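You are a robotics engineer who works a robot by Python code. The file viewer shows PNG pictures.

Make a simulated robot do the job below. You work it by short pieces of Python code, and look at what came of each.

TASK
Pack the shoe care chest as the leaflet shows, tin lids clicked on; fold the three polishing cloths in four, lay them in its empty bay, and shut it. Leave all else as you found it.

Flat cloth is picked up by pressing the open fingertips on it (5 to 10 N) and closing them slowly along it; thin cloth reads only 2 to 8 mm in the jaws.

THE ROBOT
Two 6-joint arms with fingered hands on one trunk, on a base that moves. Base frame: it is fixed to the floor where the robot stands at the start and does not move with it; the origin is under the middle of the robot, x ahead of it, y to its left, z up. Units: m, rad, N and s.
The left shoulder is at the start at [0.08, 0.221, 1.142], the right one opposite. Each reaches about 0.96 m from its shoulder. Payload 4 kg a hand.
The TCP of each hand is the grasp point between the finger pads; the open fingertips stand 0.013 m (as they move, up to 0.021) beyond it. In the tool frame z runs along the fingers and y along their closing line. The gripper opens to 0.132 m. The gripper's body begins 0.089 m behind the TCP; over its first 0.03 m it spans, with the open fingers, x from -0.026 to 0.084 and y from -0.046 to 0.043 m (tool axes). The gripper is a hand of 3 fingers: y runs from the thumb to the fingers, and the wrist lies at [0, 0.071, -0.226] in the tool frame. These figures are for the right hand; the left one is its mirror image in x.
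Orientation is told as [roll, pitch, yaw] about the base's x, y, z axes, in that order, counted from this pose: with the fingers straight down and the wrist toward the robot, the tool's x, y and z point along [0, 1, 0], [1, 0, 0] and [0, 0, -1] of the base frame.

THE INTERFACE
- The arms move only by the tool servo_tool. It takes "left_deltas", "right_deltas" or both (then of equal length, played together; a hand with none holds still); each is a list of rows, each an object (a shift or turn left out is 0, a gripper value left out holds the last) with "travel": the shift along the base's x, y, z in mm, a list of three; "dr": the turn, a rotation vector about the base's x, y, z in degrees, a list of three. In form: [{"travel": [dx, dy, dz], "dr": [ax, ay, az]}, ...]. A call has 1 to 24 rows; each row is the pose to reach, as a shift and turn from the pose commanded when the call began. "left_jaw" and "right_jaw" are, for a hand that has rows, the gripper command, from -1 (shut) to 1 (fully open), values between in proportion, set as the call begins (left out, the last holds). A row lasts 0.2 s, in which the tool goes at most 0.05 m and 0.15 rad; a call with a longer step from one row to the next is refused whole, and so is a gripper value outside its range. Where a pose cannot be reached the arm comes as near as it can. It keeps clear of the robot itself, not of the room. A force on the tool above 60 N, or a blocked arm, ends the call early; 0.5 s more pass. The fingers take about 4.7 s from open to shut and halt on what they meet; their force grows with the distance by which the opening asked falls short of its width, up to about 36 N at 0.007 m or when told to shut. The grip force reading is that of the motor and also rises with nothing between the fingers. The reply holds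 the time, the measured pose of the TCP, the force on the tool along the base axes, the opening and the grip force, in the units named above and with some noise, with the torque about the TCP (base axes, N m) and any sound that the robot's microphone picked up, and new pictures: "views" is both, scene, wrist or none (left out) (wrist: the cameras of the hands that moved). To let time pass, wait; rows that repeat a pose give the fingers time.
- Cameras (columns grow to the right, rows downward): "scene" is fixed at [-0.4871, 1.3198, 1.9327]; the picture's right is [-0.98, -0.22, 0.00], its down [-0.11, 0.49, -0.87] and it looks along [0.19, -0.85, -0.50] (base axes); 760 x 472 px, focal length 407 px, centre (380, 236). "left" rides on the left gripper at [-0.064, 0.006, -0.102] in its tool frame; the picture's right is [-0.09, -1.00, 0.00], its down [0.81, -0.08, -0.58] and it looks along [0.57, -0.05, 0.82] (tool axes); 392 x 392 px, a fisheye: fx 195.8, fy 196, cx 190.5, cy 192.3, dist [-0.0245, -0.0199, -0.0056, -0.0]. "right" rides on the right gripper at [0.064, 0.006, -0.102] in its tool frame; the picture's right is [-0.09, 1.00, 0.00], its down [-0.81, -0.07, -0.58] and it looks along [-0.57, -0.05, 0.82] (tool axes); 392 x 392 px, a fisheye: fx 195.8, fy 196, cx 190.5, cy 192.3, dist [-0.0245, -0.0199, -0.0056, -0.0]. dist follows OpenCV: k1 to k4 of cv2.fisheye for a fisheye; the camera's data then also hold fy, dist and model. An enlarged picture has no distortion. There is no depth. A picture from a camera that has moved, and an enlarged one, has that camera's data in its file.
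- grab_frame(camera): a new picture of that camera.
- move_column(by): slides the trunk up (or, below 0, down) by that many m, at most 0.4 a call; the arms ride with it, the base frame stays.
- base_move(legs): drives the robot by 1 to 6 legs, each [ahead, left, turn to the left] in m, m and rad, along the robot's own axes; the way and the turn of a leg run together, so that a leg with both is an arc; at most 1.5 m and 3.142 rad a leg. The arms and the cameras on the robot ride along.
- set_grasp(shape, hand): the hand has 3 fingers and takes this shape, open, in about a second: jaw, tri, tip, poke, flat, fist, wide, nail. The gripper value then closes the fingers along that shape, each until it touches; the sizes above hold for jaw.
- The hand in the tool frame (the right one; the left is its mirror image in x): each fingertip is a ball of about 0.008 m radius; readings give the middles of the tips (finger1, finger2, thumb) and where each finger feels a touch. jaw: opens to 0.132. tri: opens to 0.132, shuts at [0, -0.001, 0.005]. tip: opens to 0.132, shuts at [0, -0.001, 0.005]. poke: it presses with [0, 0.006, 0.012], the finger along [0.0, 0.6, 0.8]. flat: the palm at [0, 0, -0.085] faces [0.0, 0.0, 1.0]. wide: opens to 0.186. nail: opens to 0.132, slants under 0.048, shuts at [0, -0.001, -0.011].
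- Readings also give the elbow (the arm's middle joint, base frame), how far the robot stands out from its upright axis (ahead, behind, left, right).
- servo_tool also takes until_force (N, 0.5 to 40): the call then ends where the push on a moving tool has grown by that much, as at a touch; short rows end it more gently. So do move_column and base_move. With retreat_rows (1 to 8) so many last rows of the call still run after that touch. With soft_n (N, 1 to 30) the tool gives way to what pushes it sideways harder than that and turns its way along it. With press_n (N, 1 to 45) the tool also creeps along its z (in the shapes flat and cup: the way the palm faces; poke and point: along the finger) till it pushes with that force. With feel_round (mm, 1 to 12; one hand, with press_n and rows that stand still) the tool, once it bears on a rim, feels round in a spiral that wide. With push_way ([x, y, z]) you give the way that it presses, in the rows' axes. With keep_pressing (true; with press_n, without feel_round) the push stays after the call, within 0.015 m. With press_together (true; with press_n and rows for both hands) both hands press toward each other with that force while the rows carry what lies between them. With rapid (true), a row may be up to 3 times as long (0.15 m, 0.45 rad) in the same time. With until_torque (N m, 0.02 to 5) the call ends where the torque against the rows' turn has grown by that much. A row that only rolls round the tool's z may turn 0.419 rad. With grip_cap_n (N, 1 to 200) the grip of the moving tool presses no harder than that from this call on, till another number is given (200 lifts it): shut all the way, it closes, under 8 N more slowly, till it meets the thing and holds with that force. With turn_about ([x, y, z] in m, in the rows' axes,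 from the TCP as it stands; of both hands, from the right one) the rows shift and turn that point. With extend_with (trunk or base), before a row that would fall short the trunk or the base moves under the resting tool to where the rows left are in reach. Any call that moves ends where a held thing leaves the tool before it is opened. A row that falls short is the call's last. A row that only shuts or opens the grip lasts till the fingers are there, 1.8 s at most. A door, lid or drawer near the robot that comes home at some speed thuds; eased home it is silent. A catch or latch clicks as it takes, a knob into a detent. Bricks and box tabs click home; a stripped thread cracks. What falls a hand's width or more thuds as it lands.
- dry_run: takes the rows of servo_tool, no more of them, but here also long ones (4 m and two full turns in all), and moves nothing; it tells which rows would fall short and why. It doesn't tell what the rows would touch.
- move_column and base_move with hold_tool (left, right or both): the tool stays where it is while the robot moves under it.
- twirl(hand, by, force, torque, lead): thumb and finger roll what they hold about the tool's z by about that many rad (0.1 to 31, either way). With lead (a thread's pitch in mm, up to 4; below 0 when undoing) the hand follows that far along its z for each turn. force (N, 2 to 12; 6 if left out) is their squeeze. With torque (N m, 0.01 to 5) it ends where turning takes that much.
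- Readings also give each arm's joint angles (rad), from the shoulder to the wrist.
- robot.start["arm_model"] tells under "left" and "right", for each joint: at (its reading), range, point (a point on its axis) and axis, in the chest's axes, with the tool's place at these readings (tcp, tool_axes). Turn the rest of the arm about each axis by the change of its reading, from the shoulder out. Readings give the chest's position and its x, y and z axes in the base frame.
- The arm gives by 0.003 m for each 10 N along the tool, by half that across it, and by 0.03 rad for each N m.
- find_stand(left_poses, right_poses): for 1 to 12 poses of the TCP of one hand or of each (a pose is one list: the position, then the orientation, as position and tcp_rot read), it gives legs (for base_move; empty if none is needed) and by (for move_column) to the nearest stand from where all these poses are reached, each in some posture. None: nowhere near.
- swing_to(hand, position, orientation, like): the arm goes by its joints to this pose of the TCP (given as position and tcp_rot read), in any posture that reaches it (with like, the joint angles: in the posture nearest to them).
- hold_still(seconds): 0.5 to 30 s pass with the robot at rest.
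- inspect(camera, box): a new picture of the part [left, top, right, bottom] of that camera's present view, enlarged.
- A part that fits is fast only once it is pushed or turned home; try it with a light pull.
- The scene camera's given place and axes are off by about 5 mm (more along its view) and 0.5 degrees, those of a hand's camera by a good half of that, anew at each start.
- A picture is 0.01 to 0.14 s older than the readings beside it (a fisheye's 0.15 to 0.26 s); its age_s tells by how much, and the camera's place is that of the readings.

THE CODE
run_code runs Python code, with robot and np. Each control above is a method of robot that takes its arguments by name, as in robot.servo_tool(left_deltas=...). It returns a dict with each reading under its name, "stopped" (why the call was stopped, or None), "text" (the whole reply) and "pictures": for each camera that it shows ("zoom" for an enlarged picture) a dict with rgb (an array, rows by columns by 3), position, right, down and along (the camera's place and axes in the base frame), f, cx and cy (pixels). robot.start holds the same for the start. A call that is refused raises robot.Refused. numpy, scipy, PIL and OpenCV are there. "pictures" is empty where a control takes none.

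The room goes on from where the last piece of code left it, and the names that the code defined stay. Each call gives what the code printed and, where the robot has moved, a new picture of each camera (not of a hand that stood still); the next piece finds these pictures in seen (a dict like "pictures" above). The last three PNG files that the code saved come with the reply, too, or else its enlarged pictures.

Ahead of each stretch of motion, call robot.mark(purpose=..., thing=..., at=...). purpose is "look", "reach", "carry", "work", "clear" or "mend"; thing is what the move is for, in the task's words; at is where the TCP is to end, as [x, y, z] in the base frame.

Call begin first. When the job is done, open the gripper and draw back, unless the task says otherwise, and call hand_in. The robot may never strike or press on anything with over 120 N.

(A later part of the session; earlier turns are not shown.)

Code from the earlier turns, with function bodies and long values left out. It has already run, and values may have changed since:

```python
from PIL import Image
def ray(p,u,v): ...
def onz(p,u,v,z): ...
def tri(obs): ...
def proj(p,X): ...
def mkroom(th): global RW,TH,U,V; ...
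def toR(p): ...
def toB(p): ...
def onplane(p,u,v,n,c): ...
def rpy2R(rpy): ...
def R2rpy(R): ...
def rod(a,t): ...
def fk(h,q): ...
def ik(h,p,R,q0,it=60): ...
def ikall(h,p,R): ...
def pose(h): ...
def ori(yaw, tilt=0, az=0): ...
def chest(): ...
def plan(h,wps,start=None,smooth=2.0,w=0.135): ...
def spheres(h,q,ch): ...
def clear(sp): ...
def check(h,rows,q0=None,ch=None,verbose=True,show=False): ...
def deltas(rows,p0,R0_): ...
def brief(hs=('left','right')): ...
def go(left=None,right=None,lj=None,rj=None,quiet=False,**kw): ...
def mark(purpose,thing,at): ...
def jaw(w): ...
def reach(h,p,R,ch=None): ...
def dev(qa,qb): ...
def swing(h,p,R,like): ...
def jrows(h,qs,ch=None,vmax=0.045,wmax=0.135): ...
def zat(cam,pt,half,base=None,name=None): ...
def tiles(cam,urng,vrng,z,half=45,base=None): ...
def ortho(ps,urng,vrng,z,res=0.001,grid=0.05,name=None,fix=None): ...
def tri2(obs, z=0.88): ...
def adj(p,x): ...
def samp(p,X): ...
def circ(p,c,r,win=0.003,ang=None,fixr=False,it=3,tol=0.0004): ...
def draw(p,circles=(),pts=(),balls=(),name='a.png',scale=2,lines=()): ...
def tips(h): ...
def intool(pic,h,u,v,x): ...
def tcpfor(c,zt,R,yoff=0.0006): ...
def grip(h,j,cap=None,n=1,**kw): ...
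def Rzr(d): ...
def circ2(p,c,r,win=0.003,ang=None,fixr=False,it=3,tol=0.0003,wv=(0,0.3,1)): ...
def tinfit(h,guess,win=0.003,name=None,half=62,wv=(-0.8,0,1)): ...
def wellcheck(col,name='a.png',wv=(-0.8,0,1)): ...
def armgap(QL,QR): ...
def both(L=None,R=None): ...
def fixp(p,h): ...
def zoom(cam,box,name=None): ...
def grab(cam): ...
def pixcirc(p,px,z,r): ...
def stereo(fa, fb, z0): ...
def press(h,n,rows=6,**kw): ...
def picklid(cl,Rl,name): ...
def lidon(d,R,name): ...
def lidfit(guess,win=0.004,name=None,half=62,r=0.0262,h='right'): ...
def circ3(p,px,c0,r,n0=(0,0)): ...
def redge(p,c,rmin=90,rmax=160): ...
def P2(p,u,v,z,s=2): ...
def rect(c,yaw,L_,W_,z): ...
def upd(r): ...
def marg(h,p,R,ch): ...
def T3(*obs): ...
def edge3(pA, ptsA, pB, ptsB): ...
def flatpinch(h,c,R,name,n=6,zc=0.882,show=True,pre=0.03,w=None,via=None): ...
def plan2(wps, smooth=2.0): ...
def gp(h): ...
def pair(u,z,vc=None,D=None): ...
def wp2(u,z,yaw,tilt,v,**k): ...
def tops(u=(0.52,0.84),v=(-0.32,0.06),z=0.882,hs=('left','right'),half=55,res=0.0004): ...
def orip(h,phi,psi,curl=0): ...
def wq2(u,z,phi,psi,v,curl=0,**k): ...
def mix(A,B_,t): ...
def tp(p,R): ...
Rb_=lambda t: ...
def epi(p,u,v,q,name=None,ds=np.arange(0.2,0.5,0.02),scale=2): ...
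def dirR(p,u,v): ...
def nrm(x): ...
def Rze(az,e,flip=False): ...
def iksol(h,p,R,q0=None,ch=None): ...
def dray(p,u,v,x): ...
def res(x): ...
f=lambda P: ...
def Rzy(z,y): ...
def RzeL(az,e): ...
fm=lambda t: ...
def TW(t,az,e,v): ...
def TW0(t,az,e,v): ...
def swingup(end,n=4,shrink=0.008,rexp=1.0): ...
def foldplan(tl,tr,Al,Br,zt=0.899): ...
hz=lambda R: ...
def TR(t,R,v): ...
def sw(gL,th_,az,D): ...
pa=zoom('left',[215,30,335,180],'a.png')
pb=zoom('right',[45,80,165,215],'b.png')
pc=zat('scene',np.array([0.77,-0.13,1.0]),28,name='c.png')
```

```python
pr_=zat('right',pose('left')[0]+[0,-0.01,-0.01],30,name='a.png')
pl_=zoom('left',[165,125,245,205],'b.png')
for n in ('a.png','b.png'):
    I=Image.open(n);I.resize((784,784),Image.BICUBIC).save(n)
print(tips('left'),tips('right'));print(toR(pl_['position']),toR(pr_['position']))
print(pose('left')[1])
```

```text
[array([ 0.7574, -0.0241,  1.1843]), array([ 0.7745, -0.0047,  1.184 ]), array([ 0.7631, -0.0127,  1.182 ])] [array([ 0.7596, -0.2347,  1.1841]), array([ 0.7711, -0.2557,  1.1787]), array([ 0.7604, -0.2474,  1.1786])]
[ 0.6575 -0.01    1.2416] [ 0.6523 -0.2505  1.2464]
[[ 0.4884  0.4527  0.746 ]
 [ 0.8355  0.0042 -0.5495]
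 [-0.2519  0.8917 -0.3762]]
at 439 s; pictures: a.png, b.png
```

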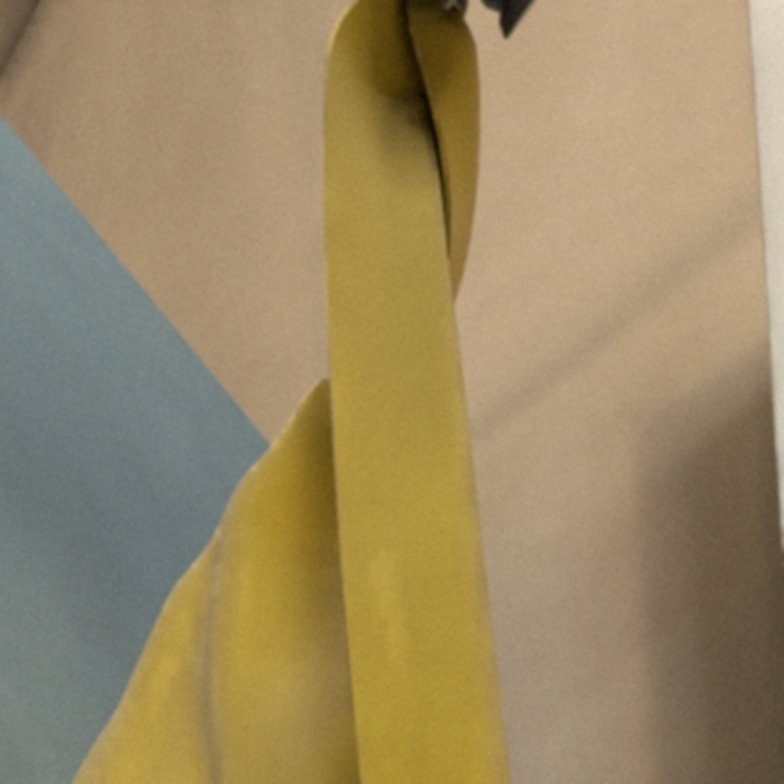

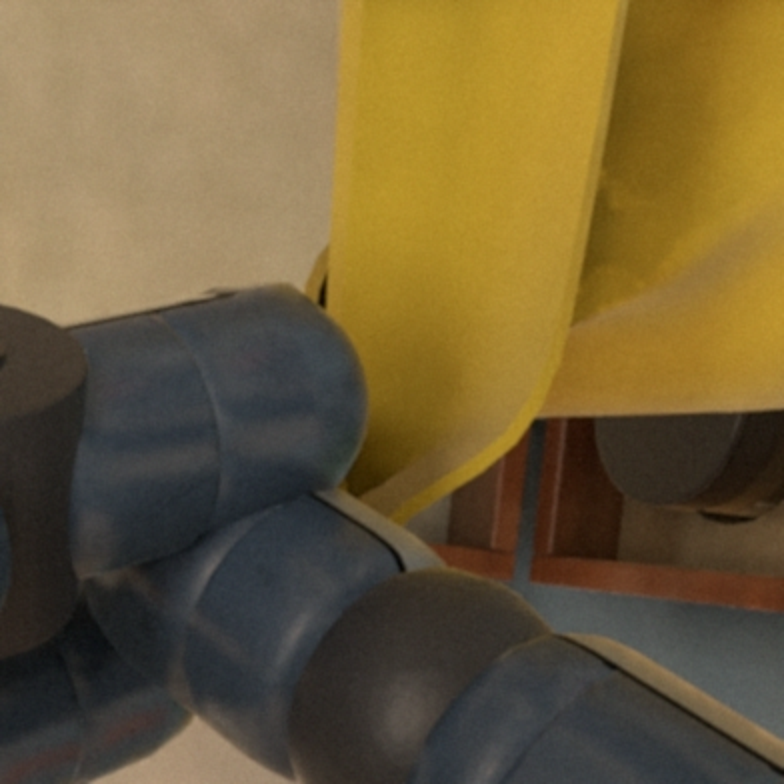

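```python
pl,Rl=pose('left');pr,Rr=pose('right')
gl=pl+0.005*Rl[:,2]
for ang in (45,60,75):
  for tilt in (0,20):
    A=rod(np.array([0,1,0.]),np.radians(tilt))@rod(np.array([0,0,1.]),np.radians(ang))@Rl
    g=gl+[0,-0.006,0]
    L,Rw=plan2([(g-0.005*A[:,2],A,None,None,0.03)])
    print(ang,tilt,A[:,2],A[:,1]);print(both(L,Rw))
```

```text
45 0 [ 0.9161  0.139  -0.3762] [0.3171 0.3231 0.8917]
left rows 8 ikerr 0.0000 margin 0.29 (5, 0) dq 0.20 qend [-0.44 -0.17  0.    2.22 -0.12 -1.53  0.73] [('wrist-rack2', 0.21, 0), ('wrist-rack3', 0.21, 0), ('fore-rack2', 0.224, 0)]
right rows 8 ikerr 0.0000 margin 0.24 (5, 0) dq 0.01 qend [ 0.08 -0.1   0.    2.16  0.47 -1.76 -0.39] [('hand-chest', 0.292, 7), ('hand-table', 0.305, 7), ('upper-table', 0.331, 7)]
arm gap 0.112 ('hand', 'hand', 7)
0.11161207226294792
45 20 [ 0.7322  0.139  -0.6668] [0.603  0.3231 0.7294]
left rows 9 ikerr 0.0047 margin 0.00 (5, 8) dq 0.18 qend [-0.36  0.05  0.    2.16  0.04 -2.01  0.72] [('wrist-rack2', 0.211, 0), ('wrist-rack3', 0.211, 0), ('fore-rack2', 0.224, 0)]
right rows 9 ikerr 0.0000 margin 0.24 (5, 0) dq 0.01 qend [ 0.08 -0.1   0.    2.16  0.47 -1.76 -0.39] [('hand-chest', 0.292, 8), ('hand-table', 0.305, 8), ('upper-table', 0.331, 8)]
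arm gap 0.120 ('hand', 'hand', 8)
0.12022282021714958
60 0 [ 0.8489  0.3713 -0.3762] [0.2227 0.3941 0.8917]
left rows 10 ikerr 0.0000 margin 0.29 (5, 0) dq 0.20 qend [-0.56 -0.08  0.    2.14 -0.3  -1.61  1.06] [('wrist-rack2', 0.21, 0), ('wrist-rack3', 0.21, 0), ('fore-rack2', 0.224, 0)]
right rows 10 ikerr 0.0000 margin 0.24 (5, 0) dq 0.01 qend [ 0.08 -0.1   0.    2.16  0.47 -1.76 -0.39] [('hand-chest', 0.292, 9), ('hand-table', 0.305, 9), ('upper-table', 0.331, 9)]
arm gap 0.097 ('hand', 'fing', 9)
0.09671635175115305
60 20 [ 0.669   0.3713 -0.6438] [0.5143 0.3941 0.7617]
left rows 11 ikerr 0.0132 margin 0.00 (5, 9) dq 0.18 qend [-0.47  0.12  0.    2.08 -0.12 -2.01  0.99] [('wrist-rack2', 0.21, 0), ('wrist-rack3', 0.21, 0), ('fore-rack2', 0.224, 0)]
right rows 11 ikerr 0.0000 margin 0.24 (5, 0) dq 0.01 qend [ 0.08 -0.1   0.    2.16  0.47 -1.76 -0.39] [('hand-chest', 0.292, 10), ('hand-table', 0.305, 10), ('upper-table', 0.331, 10)]
arm gap 0.100 ('hand', 'fing', 10)
0.09991980645917455
75 0 [ 0.7239  0.5784 -0.3762] [0.1131 0.4383 0.8917]
left rows 12 ikerr 0.0000 margin 0.29 (5, 0) dq 0.20 qend [-0.63  0.03  0.    2.02 -0.43 -1.7   1.34] [('wrist-rack2', 0.21, 0), ('wrist-rack3', 0.21, 0), ('fore-rack2', 0.224, 0)]
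right rows 12 ikerr 0.0000 margin 0.24 (5, 0) dq 0.01 qend [ 0.08 -0.1   0.    2.16  0.47 -1.76 -0.39] [('hand-chest', 0.292, 11), ('hand-table', 0.305, 11), ('upper-table', 0.331, 11)]
arm gap 0.067 ('wrist', 'hand', 11)
0.06722101181491436
75 20 [ 0.5515  0.5784 -0.6011] [0.4113 0.4383 0.7992]
left rows 12 ikerr 0.0266 margin 0.00 (5, 9) dq 0.18 qend [-0.55  0.2   0.    1.94 -0.25 -2.01  1.23] [('wrist-rack2', 0.211, 0), ('wrist-rack3', 0.211, 0), ('fore-rack2', 0.225, 0)]
right rows 12 ikerr 0.0000 margin 0.24 (5, 0) dq 0.01 qend [ 0.08 -0.1   0.    2.16  0.47 -1.76 -0.39] [('hand-chest', 0.292, 11), ('hand-table', 0.305, 11), ('upper-table', 0.331, 11)]
arm gap 0.086 ('hand', 'hand', 11)
0.08581923637504418
at 439 s; pictures: none, as the robot has not moved
```

```python
A=rod(np.array([0,0,1.]),np.radians(55))@Rl
g=gl+[-0.002,-0.009,0]
L,Rw=plan2([(g-0.005*A[:,2],A,None,None,0.03)])
ql=check('left',L);assert ql[1]<1e-3
mark('work','spread the yellow cloth',L[-1][0])
r=go(L+L[-1:],None)
```

```text
left rows 10 ikerr 0.0000 margin 0.28 (5, 0) dq 0.20 qend [-0.54 -0.12  0.    2.17 -0.25 -1.58  0.97] [('wrist-rack2', 0.209, 0), ('wrist-rack3', 0.209, 0), ('fore-rack2', 0.224, 0)]
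["left joints allow a turn about the tool's z of: [4.189, -1.571]"]
left p [ 0.7591 -0.0256  1.1825] z [ 0.878  0.296 -0.376] yaw 55.2 F [ 0.6 -5.1 -1.6] w 0.0 g 30.1 q [-0.54 -0.12  0.    2.18 -0.26 -1.58  0.96]
at 441 s; pictures: scene, left
```

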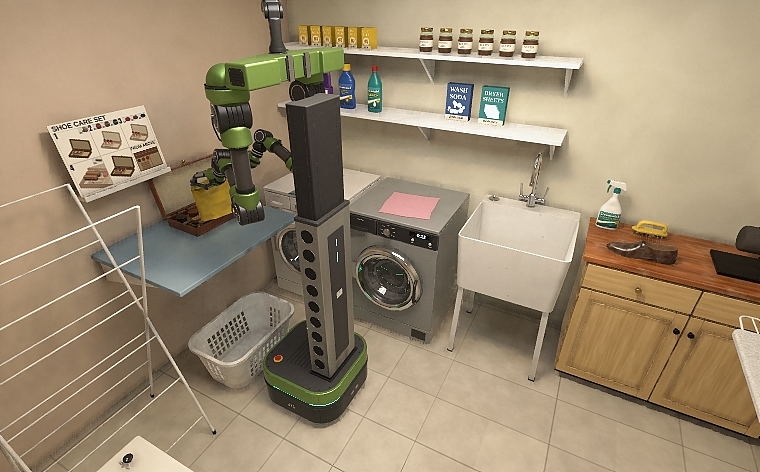

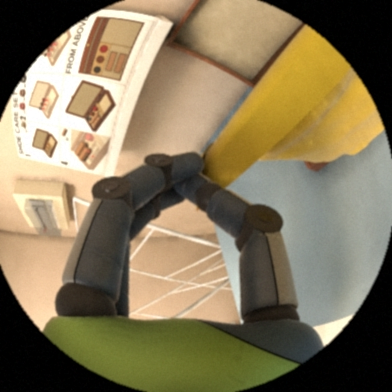

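```python
pa=grab('left');Image.fromarray(pa['rgb']).resize((784,784),Image.BICUBIC).save('a.png')
pb=zoom('right',[40,0,250,220],'b.png')
pc=zat('scene',np.array([0.77,-0.13,1.05]),40,name='c.png')
brief(['left','right'])
```

```text
left p [ 0.7591 -0.0256  1.1825] z [ 0.878  0.296 -0.376] yaw 55.2 F [ 0.6 -5.1 -1.6] w 0.0 g 30.1 q [-0.54 -0.12  0.    2.18 -0.26 -1.58  0.96]
right p [ 0.7606 -0.2485  1.1819] z [ 0.745  0.548 -0.38 ] yaw -0.2 F [-5.3  3.2 -0.8] w 0.0 g 29.9 q [ 0.08 -0.11  0.    2.17  0.47 -1.76 -0.39]
at 441 s; pictures: a.png, b.png, c.png
```

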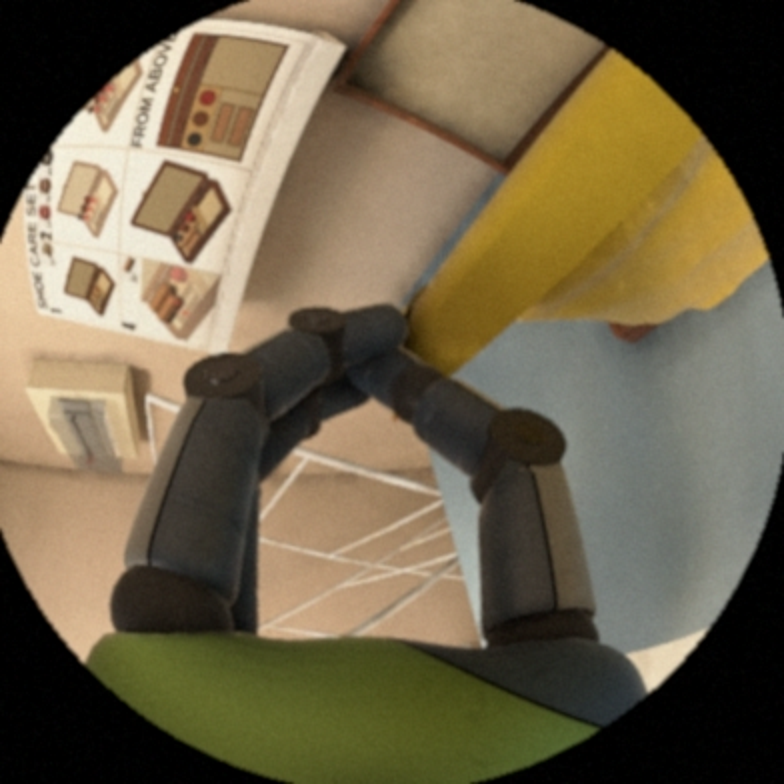

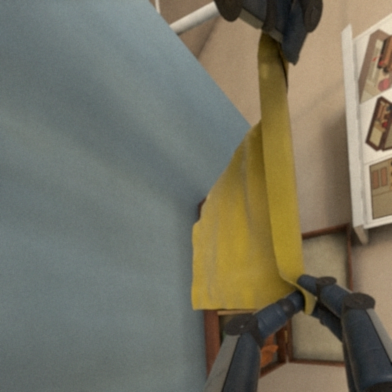

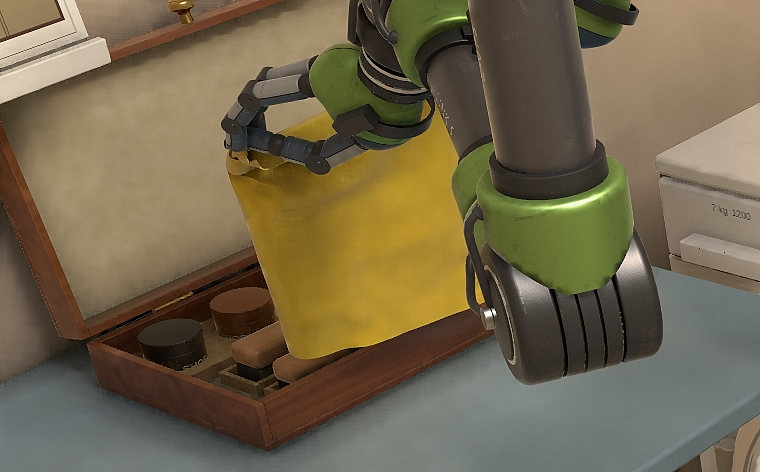

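```python
pc=zat('scene',pose('left')[0]+[0,-0.02,-0.03],13,name='c.png')
pa=zoom('left',[250,60,390,200],'a.png')
pd=zat('scene',np.array([0.8,-0.07,0.98]),16,name='b.png')
```

```text
at 441 s; pictures: c.png, a.png, b.png
```

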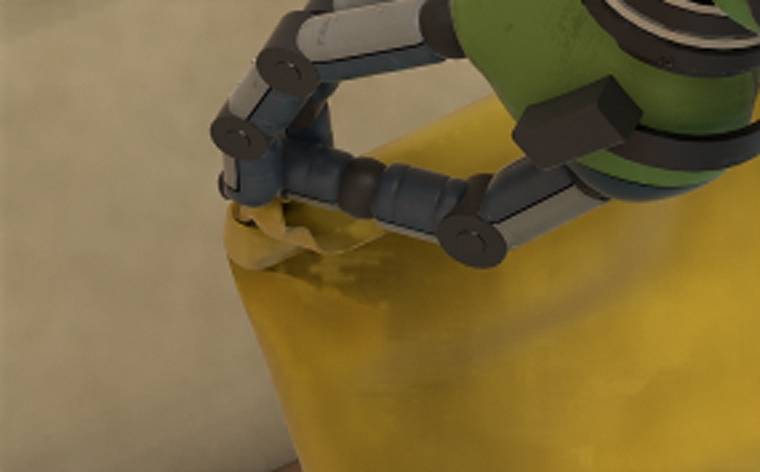

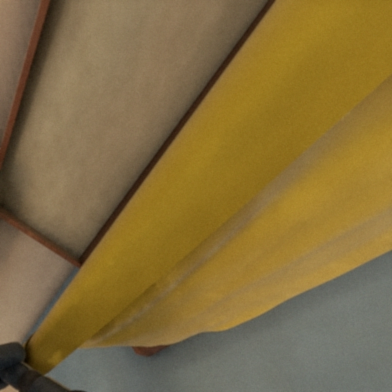

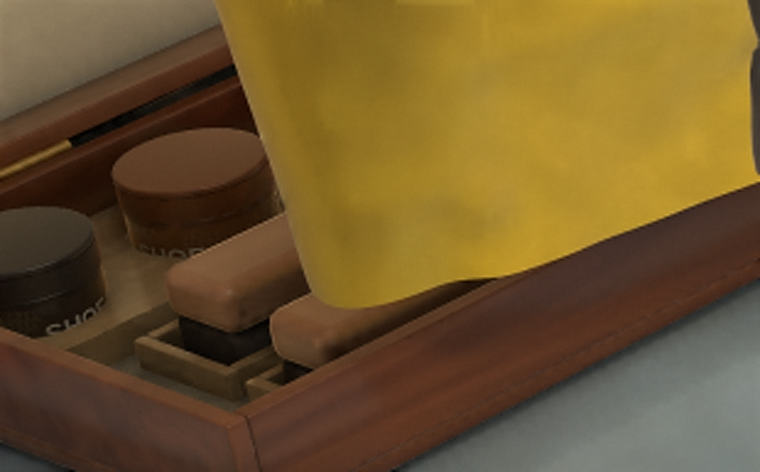

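```python
for (ph,ps) in ((63,33),(70,33),(75,25),(80,20)):
    B_=orip('right',ph,ps);A=RzeL(-45,28)
    gr=np.array([0.76,-0.18,1.35]);gl=np.array([0.735,-0.125,1.14])
    W=swingup((gl-0.005*A[:,2],A,gr-0.005*B_[:,2],B_,0.035),shrink=0.004)
    L,Rw=plan2(W);print(ph,ps,A[:,2],A[:,1]);both(L,Rw)
```

```text
63 33 [ 0.6243 -0.6243  0.4695] [0.7071 0.7071 0.    ]
left rows 16 ikerr 0.0000 margin 0.35 (3, 2) dq 0.21 qend [-0.08 -0.    0.    1.15  1.95 -1.63 -0.76] [('wrist-table', 0.079, 15), ('hand-table', 0.128, 15), ('fore-table', 0.13, 15)]
right rows 16 ikerr 0.0781 margin 0.00 (5, 7) dq 0.04 qend [-0.12  0.2   0.    2.43  0.5  -2.01  0.04] [('hand-chest', 0.295, 0), ('upper-table', 0.297, 15), ('hand-table', 0.308, 0)]
arm gap 0.099 ('hand', 'hand', 0)
70 33 [ 0.6243 -0.6243  0.4695] [0.7071 0.7071 0.    ]
left rows 16 ikerr 0.0000 margin 0.35 (3, 2) dq 0.21 qend [-0.08 -0.    0.    1.15  1.95 -1.63 -0.76] [('wrist-table', 0.079, 15), ('hand-table', 0.128, 15), ('fore-table', 0.13, 15)]
right rows 16 ikerr 0.0172 margin 0.00 (5, 11) dq 0.03 qend [-0.14  0.12  0.    2.46  0.42 -2.01 -0.06] [('hand-chest', 0.295, 0), ('upper-table', 0.299, 14), ('hand-table', 0.308, 0)]
arm gap 0.099 ('hand', 'hand', 0)
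75 25 [ 0.6243 -0.6243  0.4695] [0.7071 0.7071 0.    ]
left rows 16 ikerr 0.0000 margin 0.35 (3, 2) dq 0.21 qend [-0.08 -0.    0.    1.15  1.95 -1.63 -0.76] [('wrist-table', 0.079, 15), ('hand-table', 0.128, 15), ('fore-table', 0.13, 15)]
right rows 16 ikerr 0.0000 margin 0.06 (3, 15) dq 0.04 qend [-0.25  0.05  0.    2.5   0.21 -1.93 -0.  ] [('hand-chest', 0.295, 0), ('upper-table', 0.306, 15), ('hand-table', 0.308, 0)]
arm gap 0.099 ('hand', 'hand', 0)
80 20 [ 0.6243 -0.6243  0.4695] [0.7071 0.7071 0.    ]
left rows 16 ikerr 0.0000 margin 0.35 (3, 2) dq 0.21 qend [-0.08 -0.    0.    1.15  1.95 -1.63 -0.76] [('wrist-table', 0.079, 15), ('hand-table', 0.128, 15), ('fore-table', 0.13, 15)]
right rows 16 ikerr 0.0000 margin 0.05 (3, 15) dq 0.05 qend [-0.33 -0.02  0.    2.52  0.06 -1.79  0.04] [('hand-chest', 0.295, 0), ('hand-table', 0.308, 0), ('upper-table', 0.315, 15)]
arm gap 0.099 ('hand', 'hand', 0)
at 441 s; pictures: none, as the robot has not moved
```

```python
B_=orip('right',76,27);A=RzeL(-35,28)
gr=np.array([0.765,-0.185,1.345]);gl=np.array([0.745,-0.125,1.135])
W=swingup((gl-0.005*A[:,2],A,gr-0.005*B_[:,2],B_,0.035),shrink=0.005)
L,Rw=plan2(W)
ql=check('left',L);qr=check('right',Rw);assert ql[1]<1e-3 and qr[1]<1e-3
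print(both(L,Rw))
print([round(np.linalg.norm(a[0]+0.005*a[1][:,2]-b[0]-0.005*b[1][:,2]),3) for a,b in zip(L,Rw)])
mark('mend','hang the yellow cloth to grip its corner anew',L[-1][0])
r=go(L,Rw)
```

```text
left rows 16 ikerr 0.0000 margin 0.36 (3, 2) dq 0.24 qend [-0.14 -0.05  0.    1.18  2.05 -1.43 -0.86] [('wrist-table', 0.075, 15), ('hand-table', 0.123, 15), ('fore-table', 0.126, 15)]
right rows 16 ikerr 0.0000 margin 0.08 (3, 15) dq 0.03 qend [-0.2   0.03  0.    2.48  0.26 -1.89 -0.06] [('hand-chest', 0.294, 0), ('hand-table', 0.307, 0), ('upper-table', 0.308, 15)]
left rows 16 ikerr 0.0000 margin 0.36 (3, 2) dq 0.24 qend [-0.14 -0.05  0.    1.18  2.05 -1.43 -0.86] [('wrist-table', 0.075, 15), ('hand-table', 0.123, 15), ('fore-table', 0.126, 15)]
right rows 16 ikerr 0.0000 margin 0.08 (3, 15) dq 0.03 qend [-0.2   0.03  0.    2.48  0.26 -1.89 -0.06] [('hand-chest', 0.294, 0), ('hand-table', 0.307, 0), ('upper-table', 0.308, 15)]
arm gap 0.099 ('hand', 'hand', 0)
0.09885056621677157
[np.float64(0.221), np.float64(0.218), np.float64(0.217), np.float64(0.216), np.float64(0.215), np.float64(0.214), np.float64(0.214), np.float64(0.214), np.float64(0.213), np.float64(0.213), np.float64(0.214), np.float64(0.215), np.float64(0.215), np.float64(0.216), np.float64(0.218), np.float64(0.219)]
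["left joints allow a turn about the tool's z of: [1.745, -1.222]", "right joints allow a turn about the tool's z of: [5.585, -5.934]"]
left p [ 0.741  -0.1206  1.1331] z [ 0.726 -0.507  0.464] yaw 55.0 F [ 1.   3.3 -2.2] w 0.0 g 30.5 q [-0.14 -0.06  0.    1.21  2.05 -1.43 -0.85]
right p [ 0.7604 -0.1869  1.346 ] z [ 0.864  0.456 -0.215] yaw -0.3 F [-5.3 -1.5 -2. ] w 0.0 g 31.0 q [-0.21  0.03  0.    2.49  0.26 -1.89 -0.06]
at 445 s; pictures: scene, right, left
```

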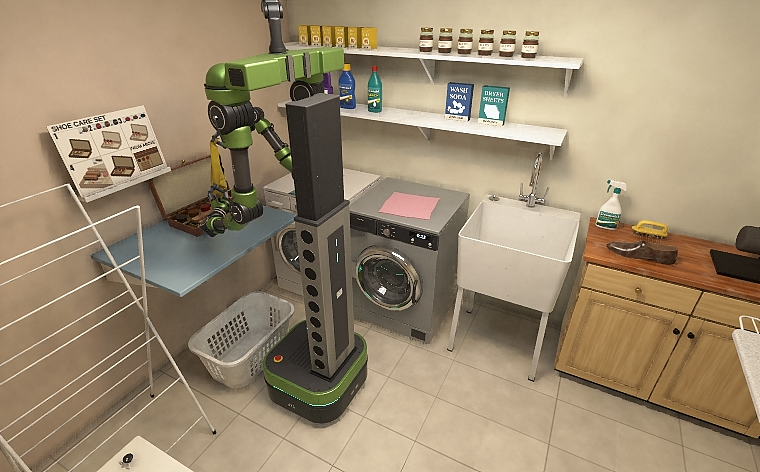

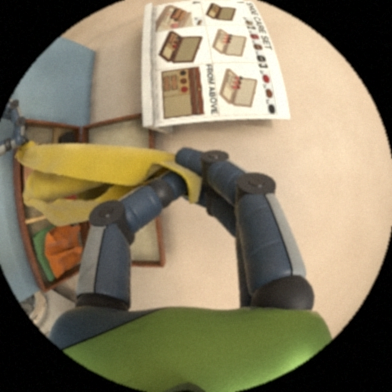

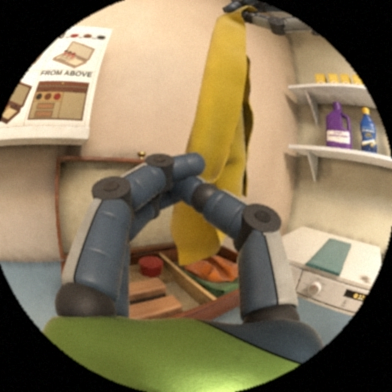

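```python
pa=grab('left');Image.fromarray(pa['rgb']).resize((784,784),Image.BICUBIC).save('a.png')
pb=grab('right');Image.fromarray(pb['rgb']).resize((784,784),Image.BICUBIC).save('b.png')
pc=zat('scene',np.array([0.77,-0.15,1.17]),48,name='c.png')
brief(['left','right'])
```

```text
left p [ 0.741  -0.1206  1.1331] z [ 0.726 -0.507  0.464] yaw 55.0 F [ 1.   3.3 -2.2] w 0.0 g 30.5 q [-0.14 -0.06  0.    1.21  2.05 -1.43 -0.85]
right p [ 0.7604 -0.1869  1.346 ] z [ 0.864  0.456 -0.215] yaw -0.3 F [-5.3 -1.5 -2. ] w 0.0 g 31.0 q [-0.21  0.03  0.    2.49  0.26 -1.89 -0.06]
at 447 s; pictures: a.png, b.png, c.png
```

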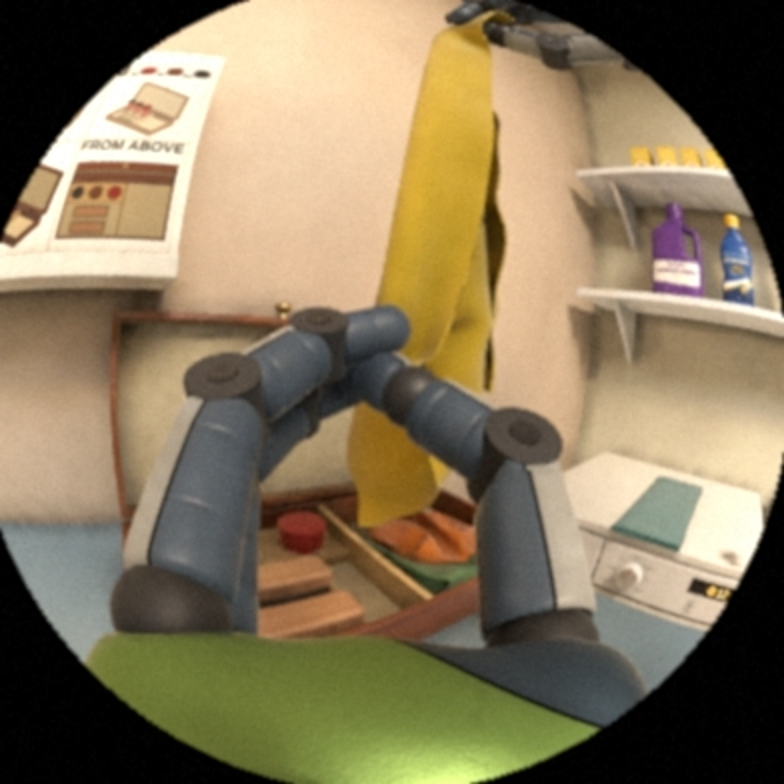

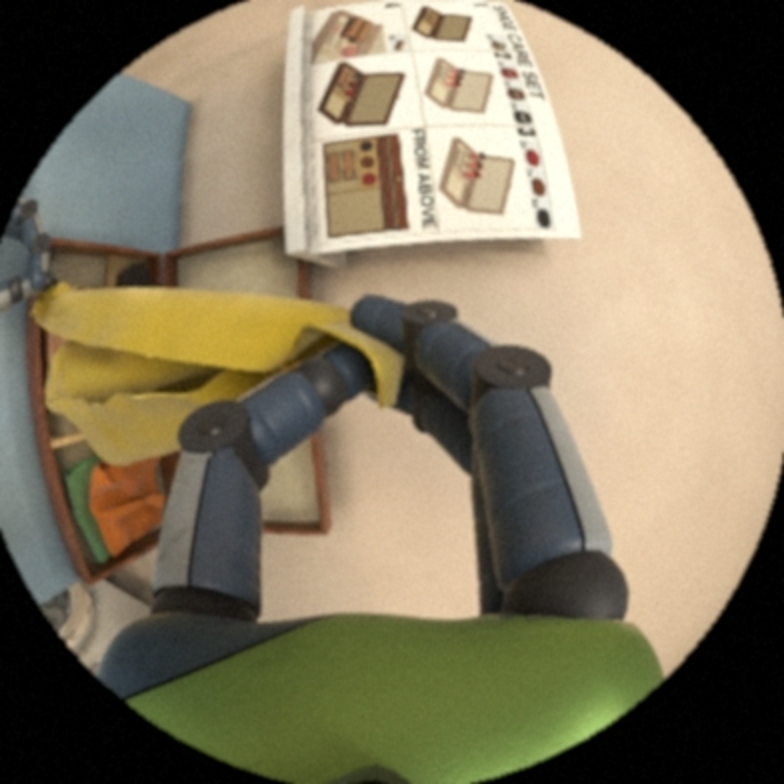

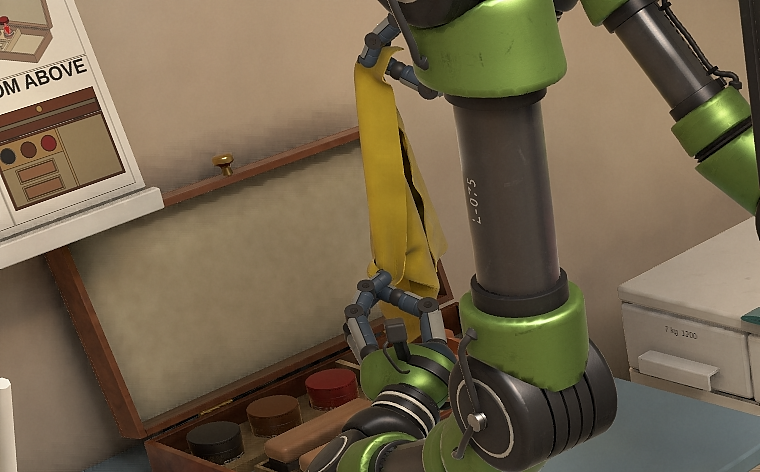

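```python
pl,Rl=pose('left')
rows=plan('left',[(pl,Rl,0.02,2),(pl-0.035*Rl[:,2]+[0,0,-0.008],Rl,0.009)],smooth=1.5)
q=check('left',rows);assert q[1]<1e-3
mark('mend','let go the twisted corner of the yellow cloth',rows[-1][0])
r=go(rows,None,lj=jaw(0.05))
```

```text
left rows 8 ikerr 0.0000 margin 0.50 (5, 7) dq 0.02 qend [-0.09 -0.09  0.    1.14  2.03 -1.51 -0.9 ] [('wrist-table', 0.053, 7), ('hand-table', 0.1, 7), ('fore-table', 0.106, 7)]
["left joints allow a turn about the tool's z of: [1.571, -1.222]"]
left p [ 0.7159 -0.103   1.109 ] z [ 0.726 -0.509  0.462] yaw 54.9 F [ 0.7  2.9 -2.8] w 0.0506 g 0.0 q [-0.09 -0.09  0.    1.16  2.03 -1.51 -0.9 ]
at 450 s; pictures: scene, left
```

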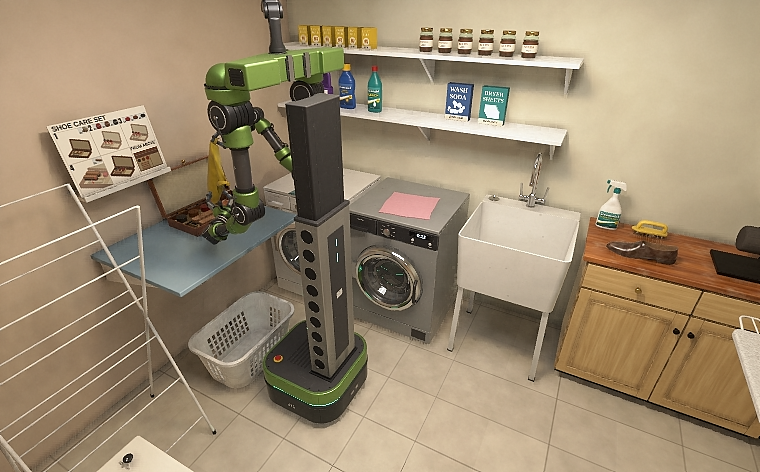

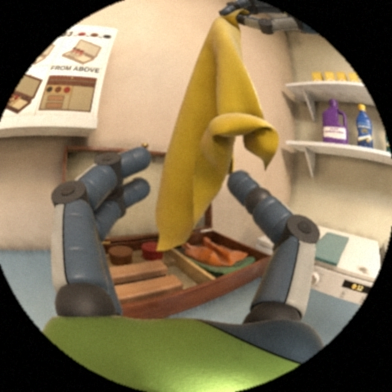

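```python
pa=zoom('left',[110,60,310,260],'a.png')
pb=zoom('right',[0,100,140,250],'b.png')
pc=zat('scene',np.array([0.77,-0.15,1.15]),26,name='c.png')
brief(['left','right'])
```

```text
left p [ 0.7159 -0.103   1.109 ] z [ 0.726 -0.509  0.462] yaw 54.9 F [ 0.7  2.9 -2.8] w 0.0506 g 0.0 q [-0.09 -0.09  0.    1.16  2.03 -1.51 -0.9 ]
right p [ 0.7608 -0.1868  1.3457] z [ 0.864  0.456 -0.215] yaw -0.3 F [-5.2 -1.5 -2. ] w 0.0 g 29.9 q [-0.2   0.03  0.    2.49  0.26 -1.89 -0.06]
at 453 s; pictures: a.png, b.png, c.png
```

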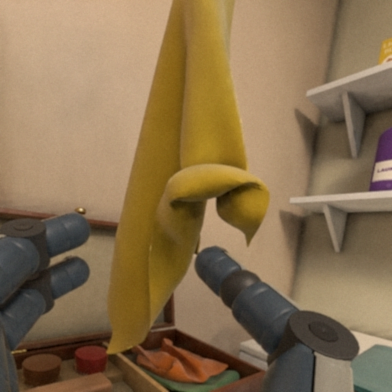

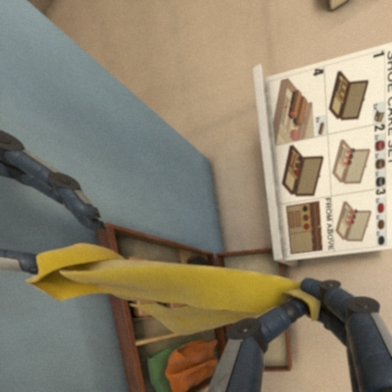

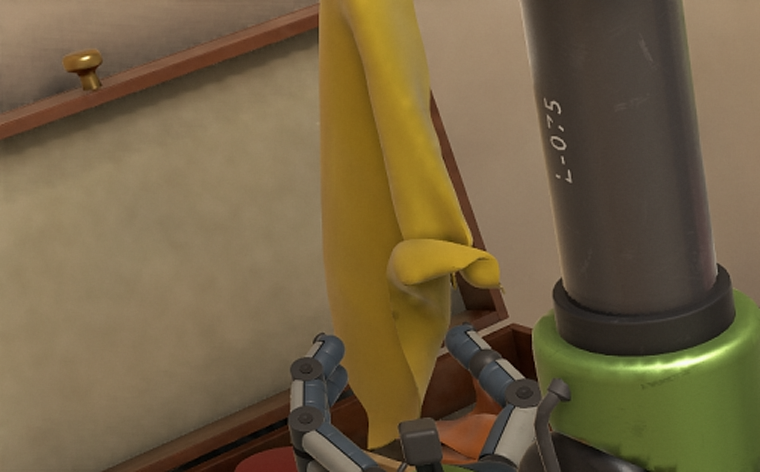

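```python
pa=zoom('left',[190,95,290,195],'a.png')
pb=zoom('right',[0,165,70,225],'b.png')
pc=zat('scene',np.array([0.735,-0.16,1.13]),11,name='c.png')
for n in ('a.png','b.png'):
    I=Image.open(n);I.resize((784,784),Image.BICUBIC).save(n)
```

```text
at 455 s; pictures: c.png, a.png, b.png
```

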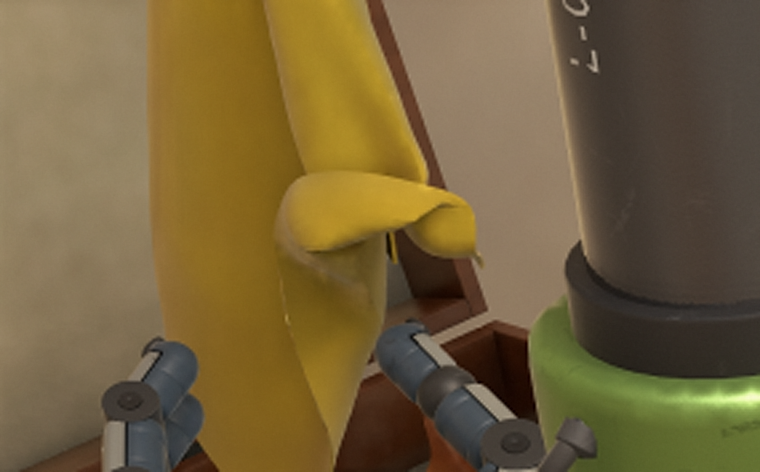

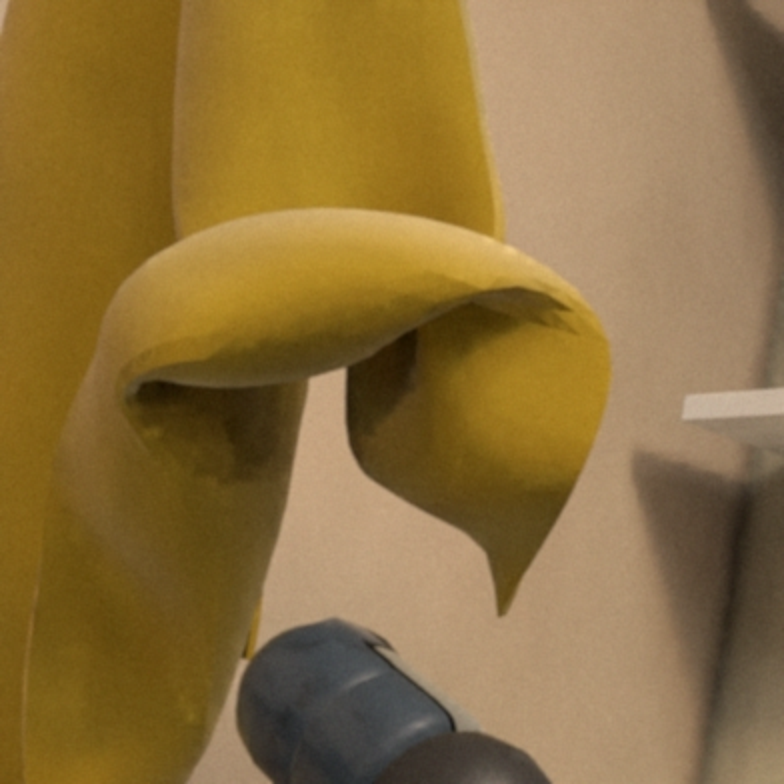

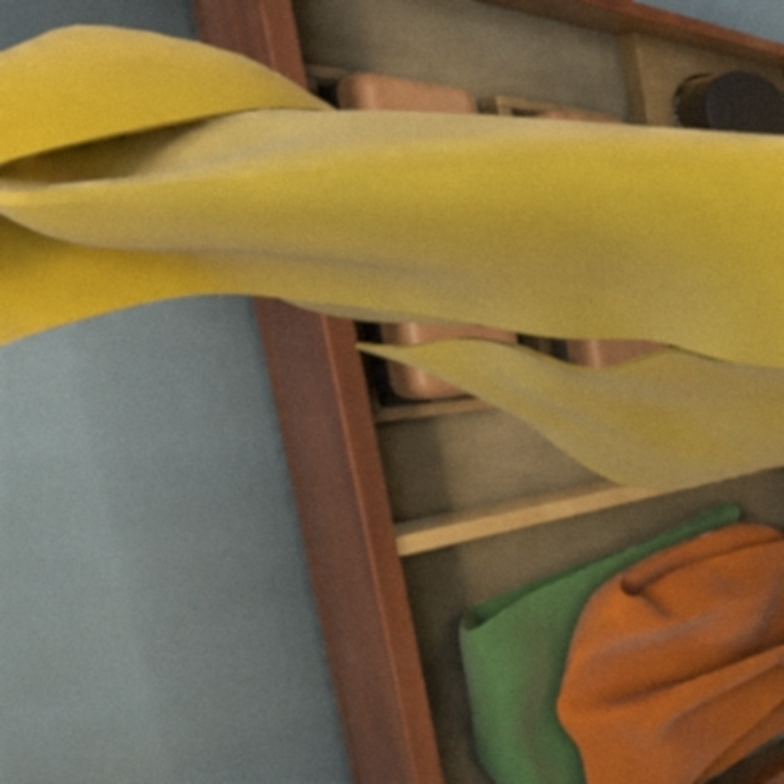

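```python
print(toR(pa['position']),toR(pc['position']),toR(pb['position']))
for n,a,c in (('tip',(502,615),(482,266)),('roll left bend',(125,390),(297,248)),('roll right bend',(608,360),(472,208)),('junc right',(503,240),(428,183)),('junc left',(178,240),(305,175)),('flap corner',(355,460),(412,243)),('roll notch',(480,295),(440,204)),('C3',(248,657),(395,262)),('flap kink',(488,550),(470,253))):
    print(n,T3((pa,a[0]/2,a[1]/2),(pc,*c)))
print('C3',T3((pb,357/2,346/2),(pc,395,262)))
print(tips('left'),tips('right'))
pa2=grab('left');Image.fromarray(pa2['rgb']).resize((1176,1176),Image.BICUBIC).save('a.png')
pb2=grab('right');Image.fromarray(pb2['rgb'][80:280,0:230]).resize((1150,1000),Image.BICUBIC).save('b.png')
pc2=zat('scene',np.array([0.77,-0.17,1.18]),36,name='c.png')
```

```text
[ 0.6218 -0.03    1.1187] [-0.8106  1.1369  1.9312] [ 0.6412 -0.1758  1.3839]
tip (array([ 0.705 , -0.1704,  1.122 ]), [0.0, 0.0])
roll left bend (array([ 0.7253, -0.1221,  1.1425]), [0.0013, 0.0013])
roll right bend (array([ 0.6902, -0.1584,  1.1487]), [0.0003, 0.0003])
junc right (array([ 0.6973, -0.149 ,  1.1593]), [0.0006, 0.0006])
junc left (array([ 0.7296, -0.1331,  1.1613]), [0.0005, 0.0005])
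flap corner (array([ 0.7111, -0.149 ,  1.1372]), [0.0017, 0.0017])
roll notch (array([ 0.6971, -0.1493,  1.153 ]), [0.0026, 0.0026])
C3 (array([ 0.7477, -0.1741,  1.1133]), [0.0, 0.0])
flap kink (array([ 0.7041, -0.1652,  1.129 ]), [0.0007, 0.0007])
C3 (array([ 0.7496, -0.1754,  1.1125]), [0.0002, 0.0002])
[array([ 0.7336, -0.076 ,  1.1226]), array([ 0.7432, -0.0818,  1.1007]), array([ 0.6996, -0.1335,  1.1108])] [array([ 0.7608, -0.1734,  1.3471]), array([ 0.7709, -0.195 ,  1.3446]), array([ 0.7615, -0.1864,  1.3423])]
at 455 s; pictures: a.png, b.png, c.png
```

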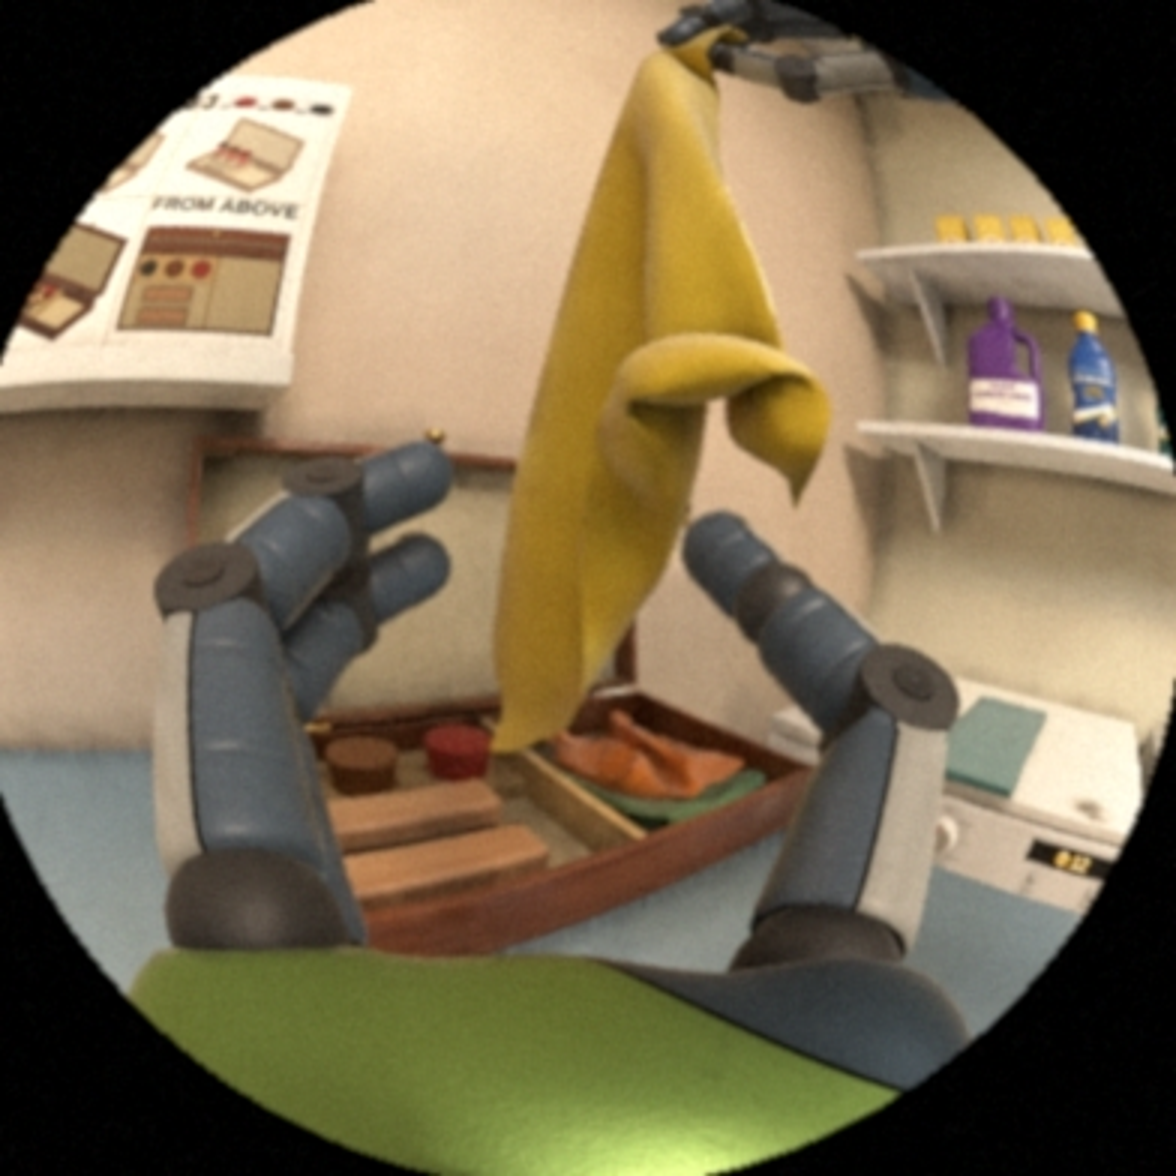

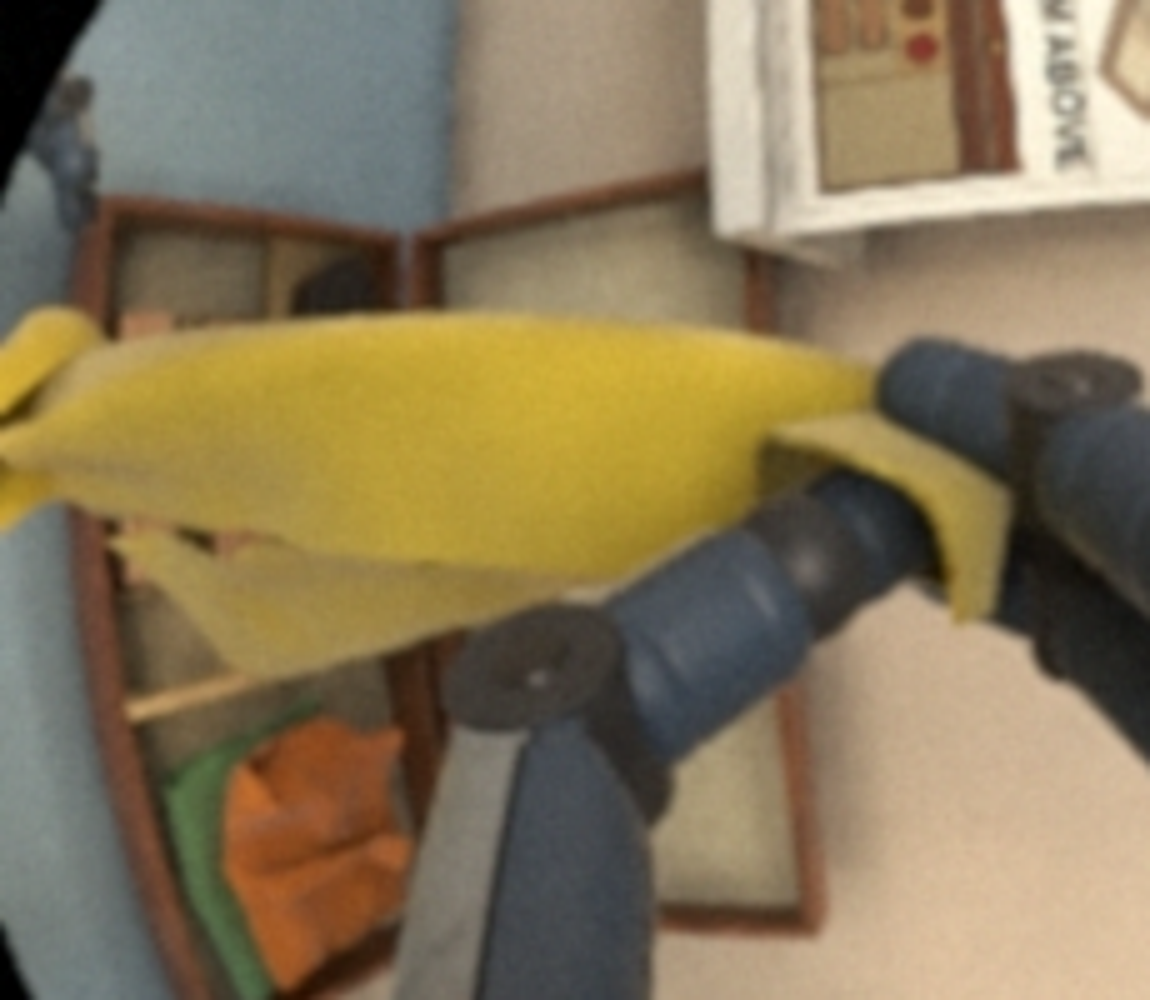

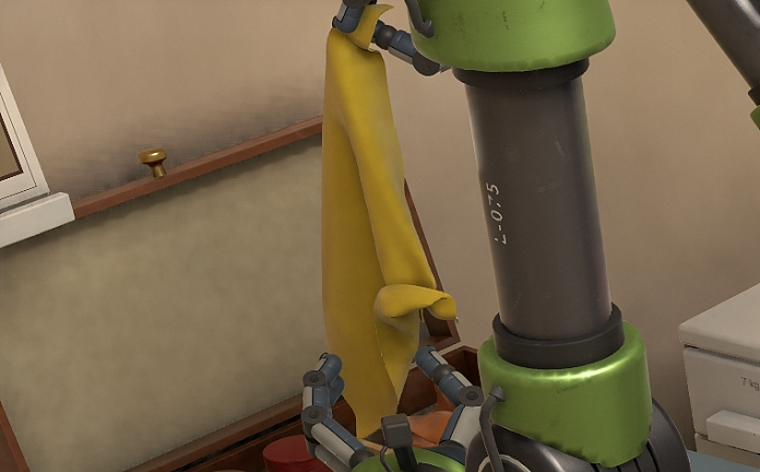

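```python
tipc=np.array([0.705,-0.1704,1.122]);dirf=nrm(np.array([-0.17,0.61,0.78]));nB=nrm(np.array([-0.577,0.577,-0.577]))
P=tipc+0.010*dirf
pl,Rl=pose('left')
for az,e in ((10,10),(20,10),(30,10),(20,20),(30,20),(40,15)):
    z=np.array([np.cos(np.radians(az))*np.cos(np.radians(e)),np.sin(np.radians(az))*np.cos(np.radians(e)),np.sin(np.radians(e))])
    y=nrm(nB+[0,0,0.15]);y=nrm(y-(y@z)*z);A=np.stack([np.cross(y,z),y,z],1)
    xu=A[:,0]*np.sign(A[2,0]);pg=P-0.003*xu-0.005*z
    rows=plan('left',[(np.array([0.675,-0.125,1.10]),mix(Rl,A,0.45),0.03),(pg-0.04*z,A,0.03),(pg,A,0.012)],smooth=1.5)
    print(az,e,y.round(2),xu.round(2));both(rows,None)
```

```text
10 10 [-0.08  0.89 -0.45] [-0.23  0.42  0.88]
left rows 11 ikerr 0.3505 margin 0.00 (4, 4) dq 0.32 qend [-1.06 -0.16  0.    1.18  2.86 -1.11 -1.84] [('wrist-table', 0.051, 1), ('hand-table', 0.098, 1), ('fore-table', 0.104, 1)]
arm gap 0.060 ('fing', 'upper', 6)
20 10 [-0.24  0.87 -0.43] [-0.3   0.36  0.89]
left rows 12 ikerr 0.4384 margin 0.00 (4, 4) dq 0.33 qend [-1.2  -0.1   0.    1.    2.86 -1.36 -1.99] [('wrist-table', 0.05, 1), ('hand-table', 0.097, 2), ('fore-table', 0.103, 1)]
arm gap 0.043 ('fing', 'upper', 8)
30 10 [-0.38  0.82 -0.43] [-0.35  0.3   0.89]
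left rows 14 ikerr 0.5067 margin 0.00 (4, 4) dq 0.27 qend [-1.3  -0.04  0.    0.86  2.86 -1.57 -2.05] [('wrist-table', 0.05, 1), ('hand-table', 0.095, 4), ('fore-table', 0.102, 1)]
arm gap 0.039 ('fing', 'upper', 12)
20 20 [-0.2   0.92 -0.34] [-0.42  0.23  0.88]
left rows 12 ikerr 0.3675 margin 0.00 (4, 4) dq 0.32 qend [-1.08 -0.03  0.    0.91  2.86 -1.34 -2.05] [('wrist-table', 0.048, 1), ('hand-table', 0.089, 4), ('fore-table', 0.1, 1)]
arm gap 0.063 ('fing', 'upper', 7)
30 20 [-0.35  0.87 -0.36] [-0.47  0.18  0.87]
left rows 13 ikerr 0.4281 margin 0.00 (4, 4) dq 0.31 qend [-1.17  0.05  0.    0.73  2.86 -1.56 -2.12] [('wrist-table', 0.047, 1), ('hand-table', 0.082, 5), ('fore-table', 0.1, 1)]
arm gap 0.050 ('fing', 'upper', 9)
40 15 [-0.49  0.76 -0.42] [-0.46  0.18  0.87]
left rows 14 ikerr 0.5123 margin 0.00 (4, 4) dq 0.31 qend [-1.3   0.09  0.    0.64  2.86 -1.75 -2.1 ] [('wrist-table', 0.047, 1), ('hand-table', 0.083, 4), ('fore-table', 0.1, 1)]
arm gap 0.035 ('fing', 'upper', 11)
at 455 s; pictures: none, as the robot has not moved
```

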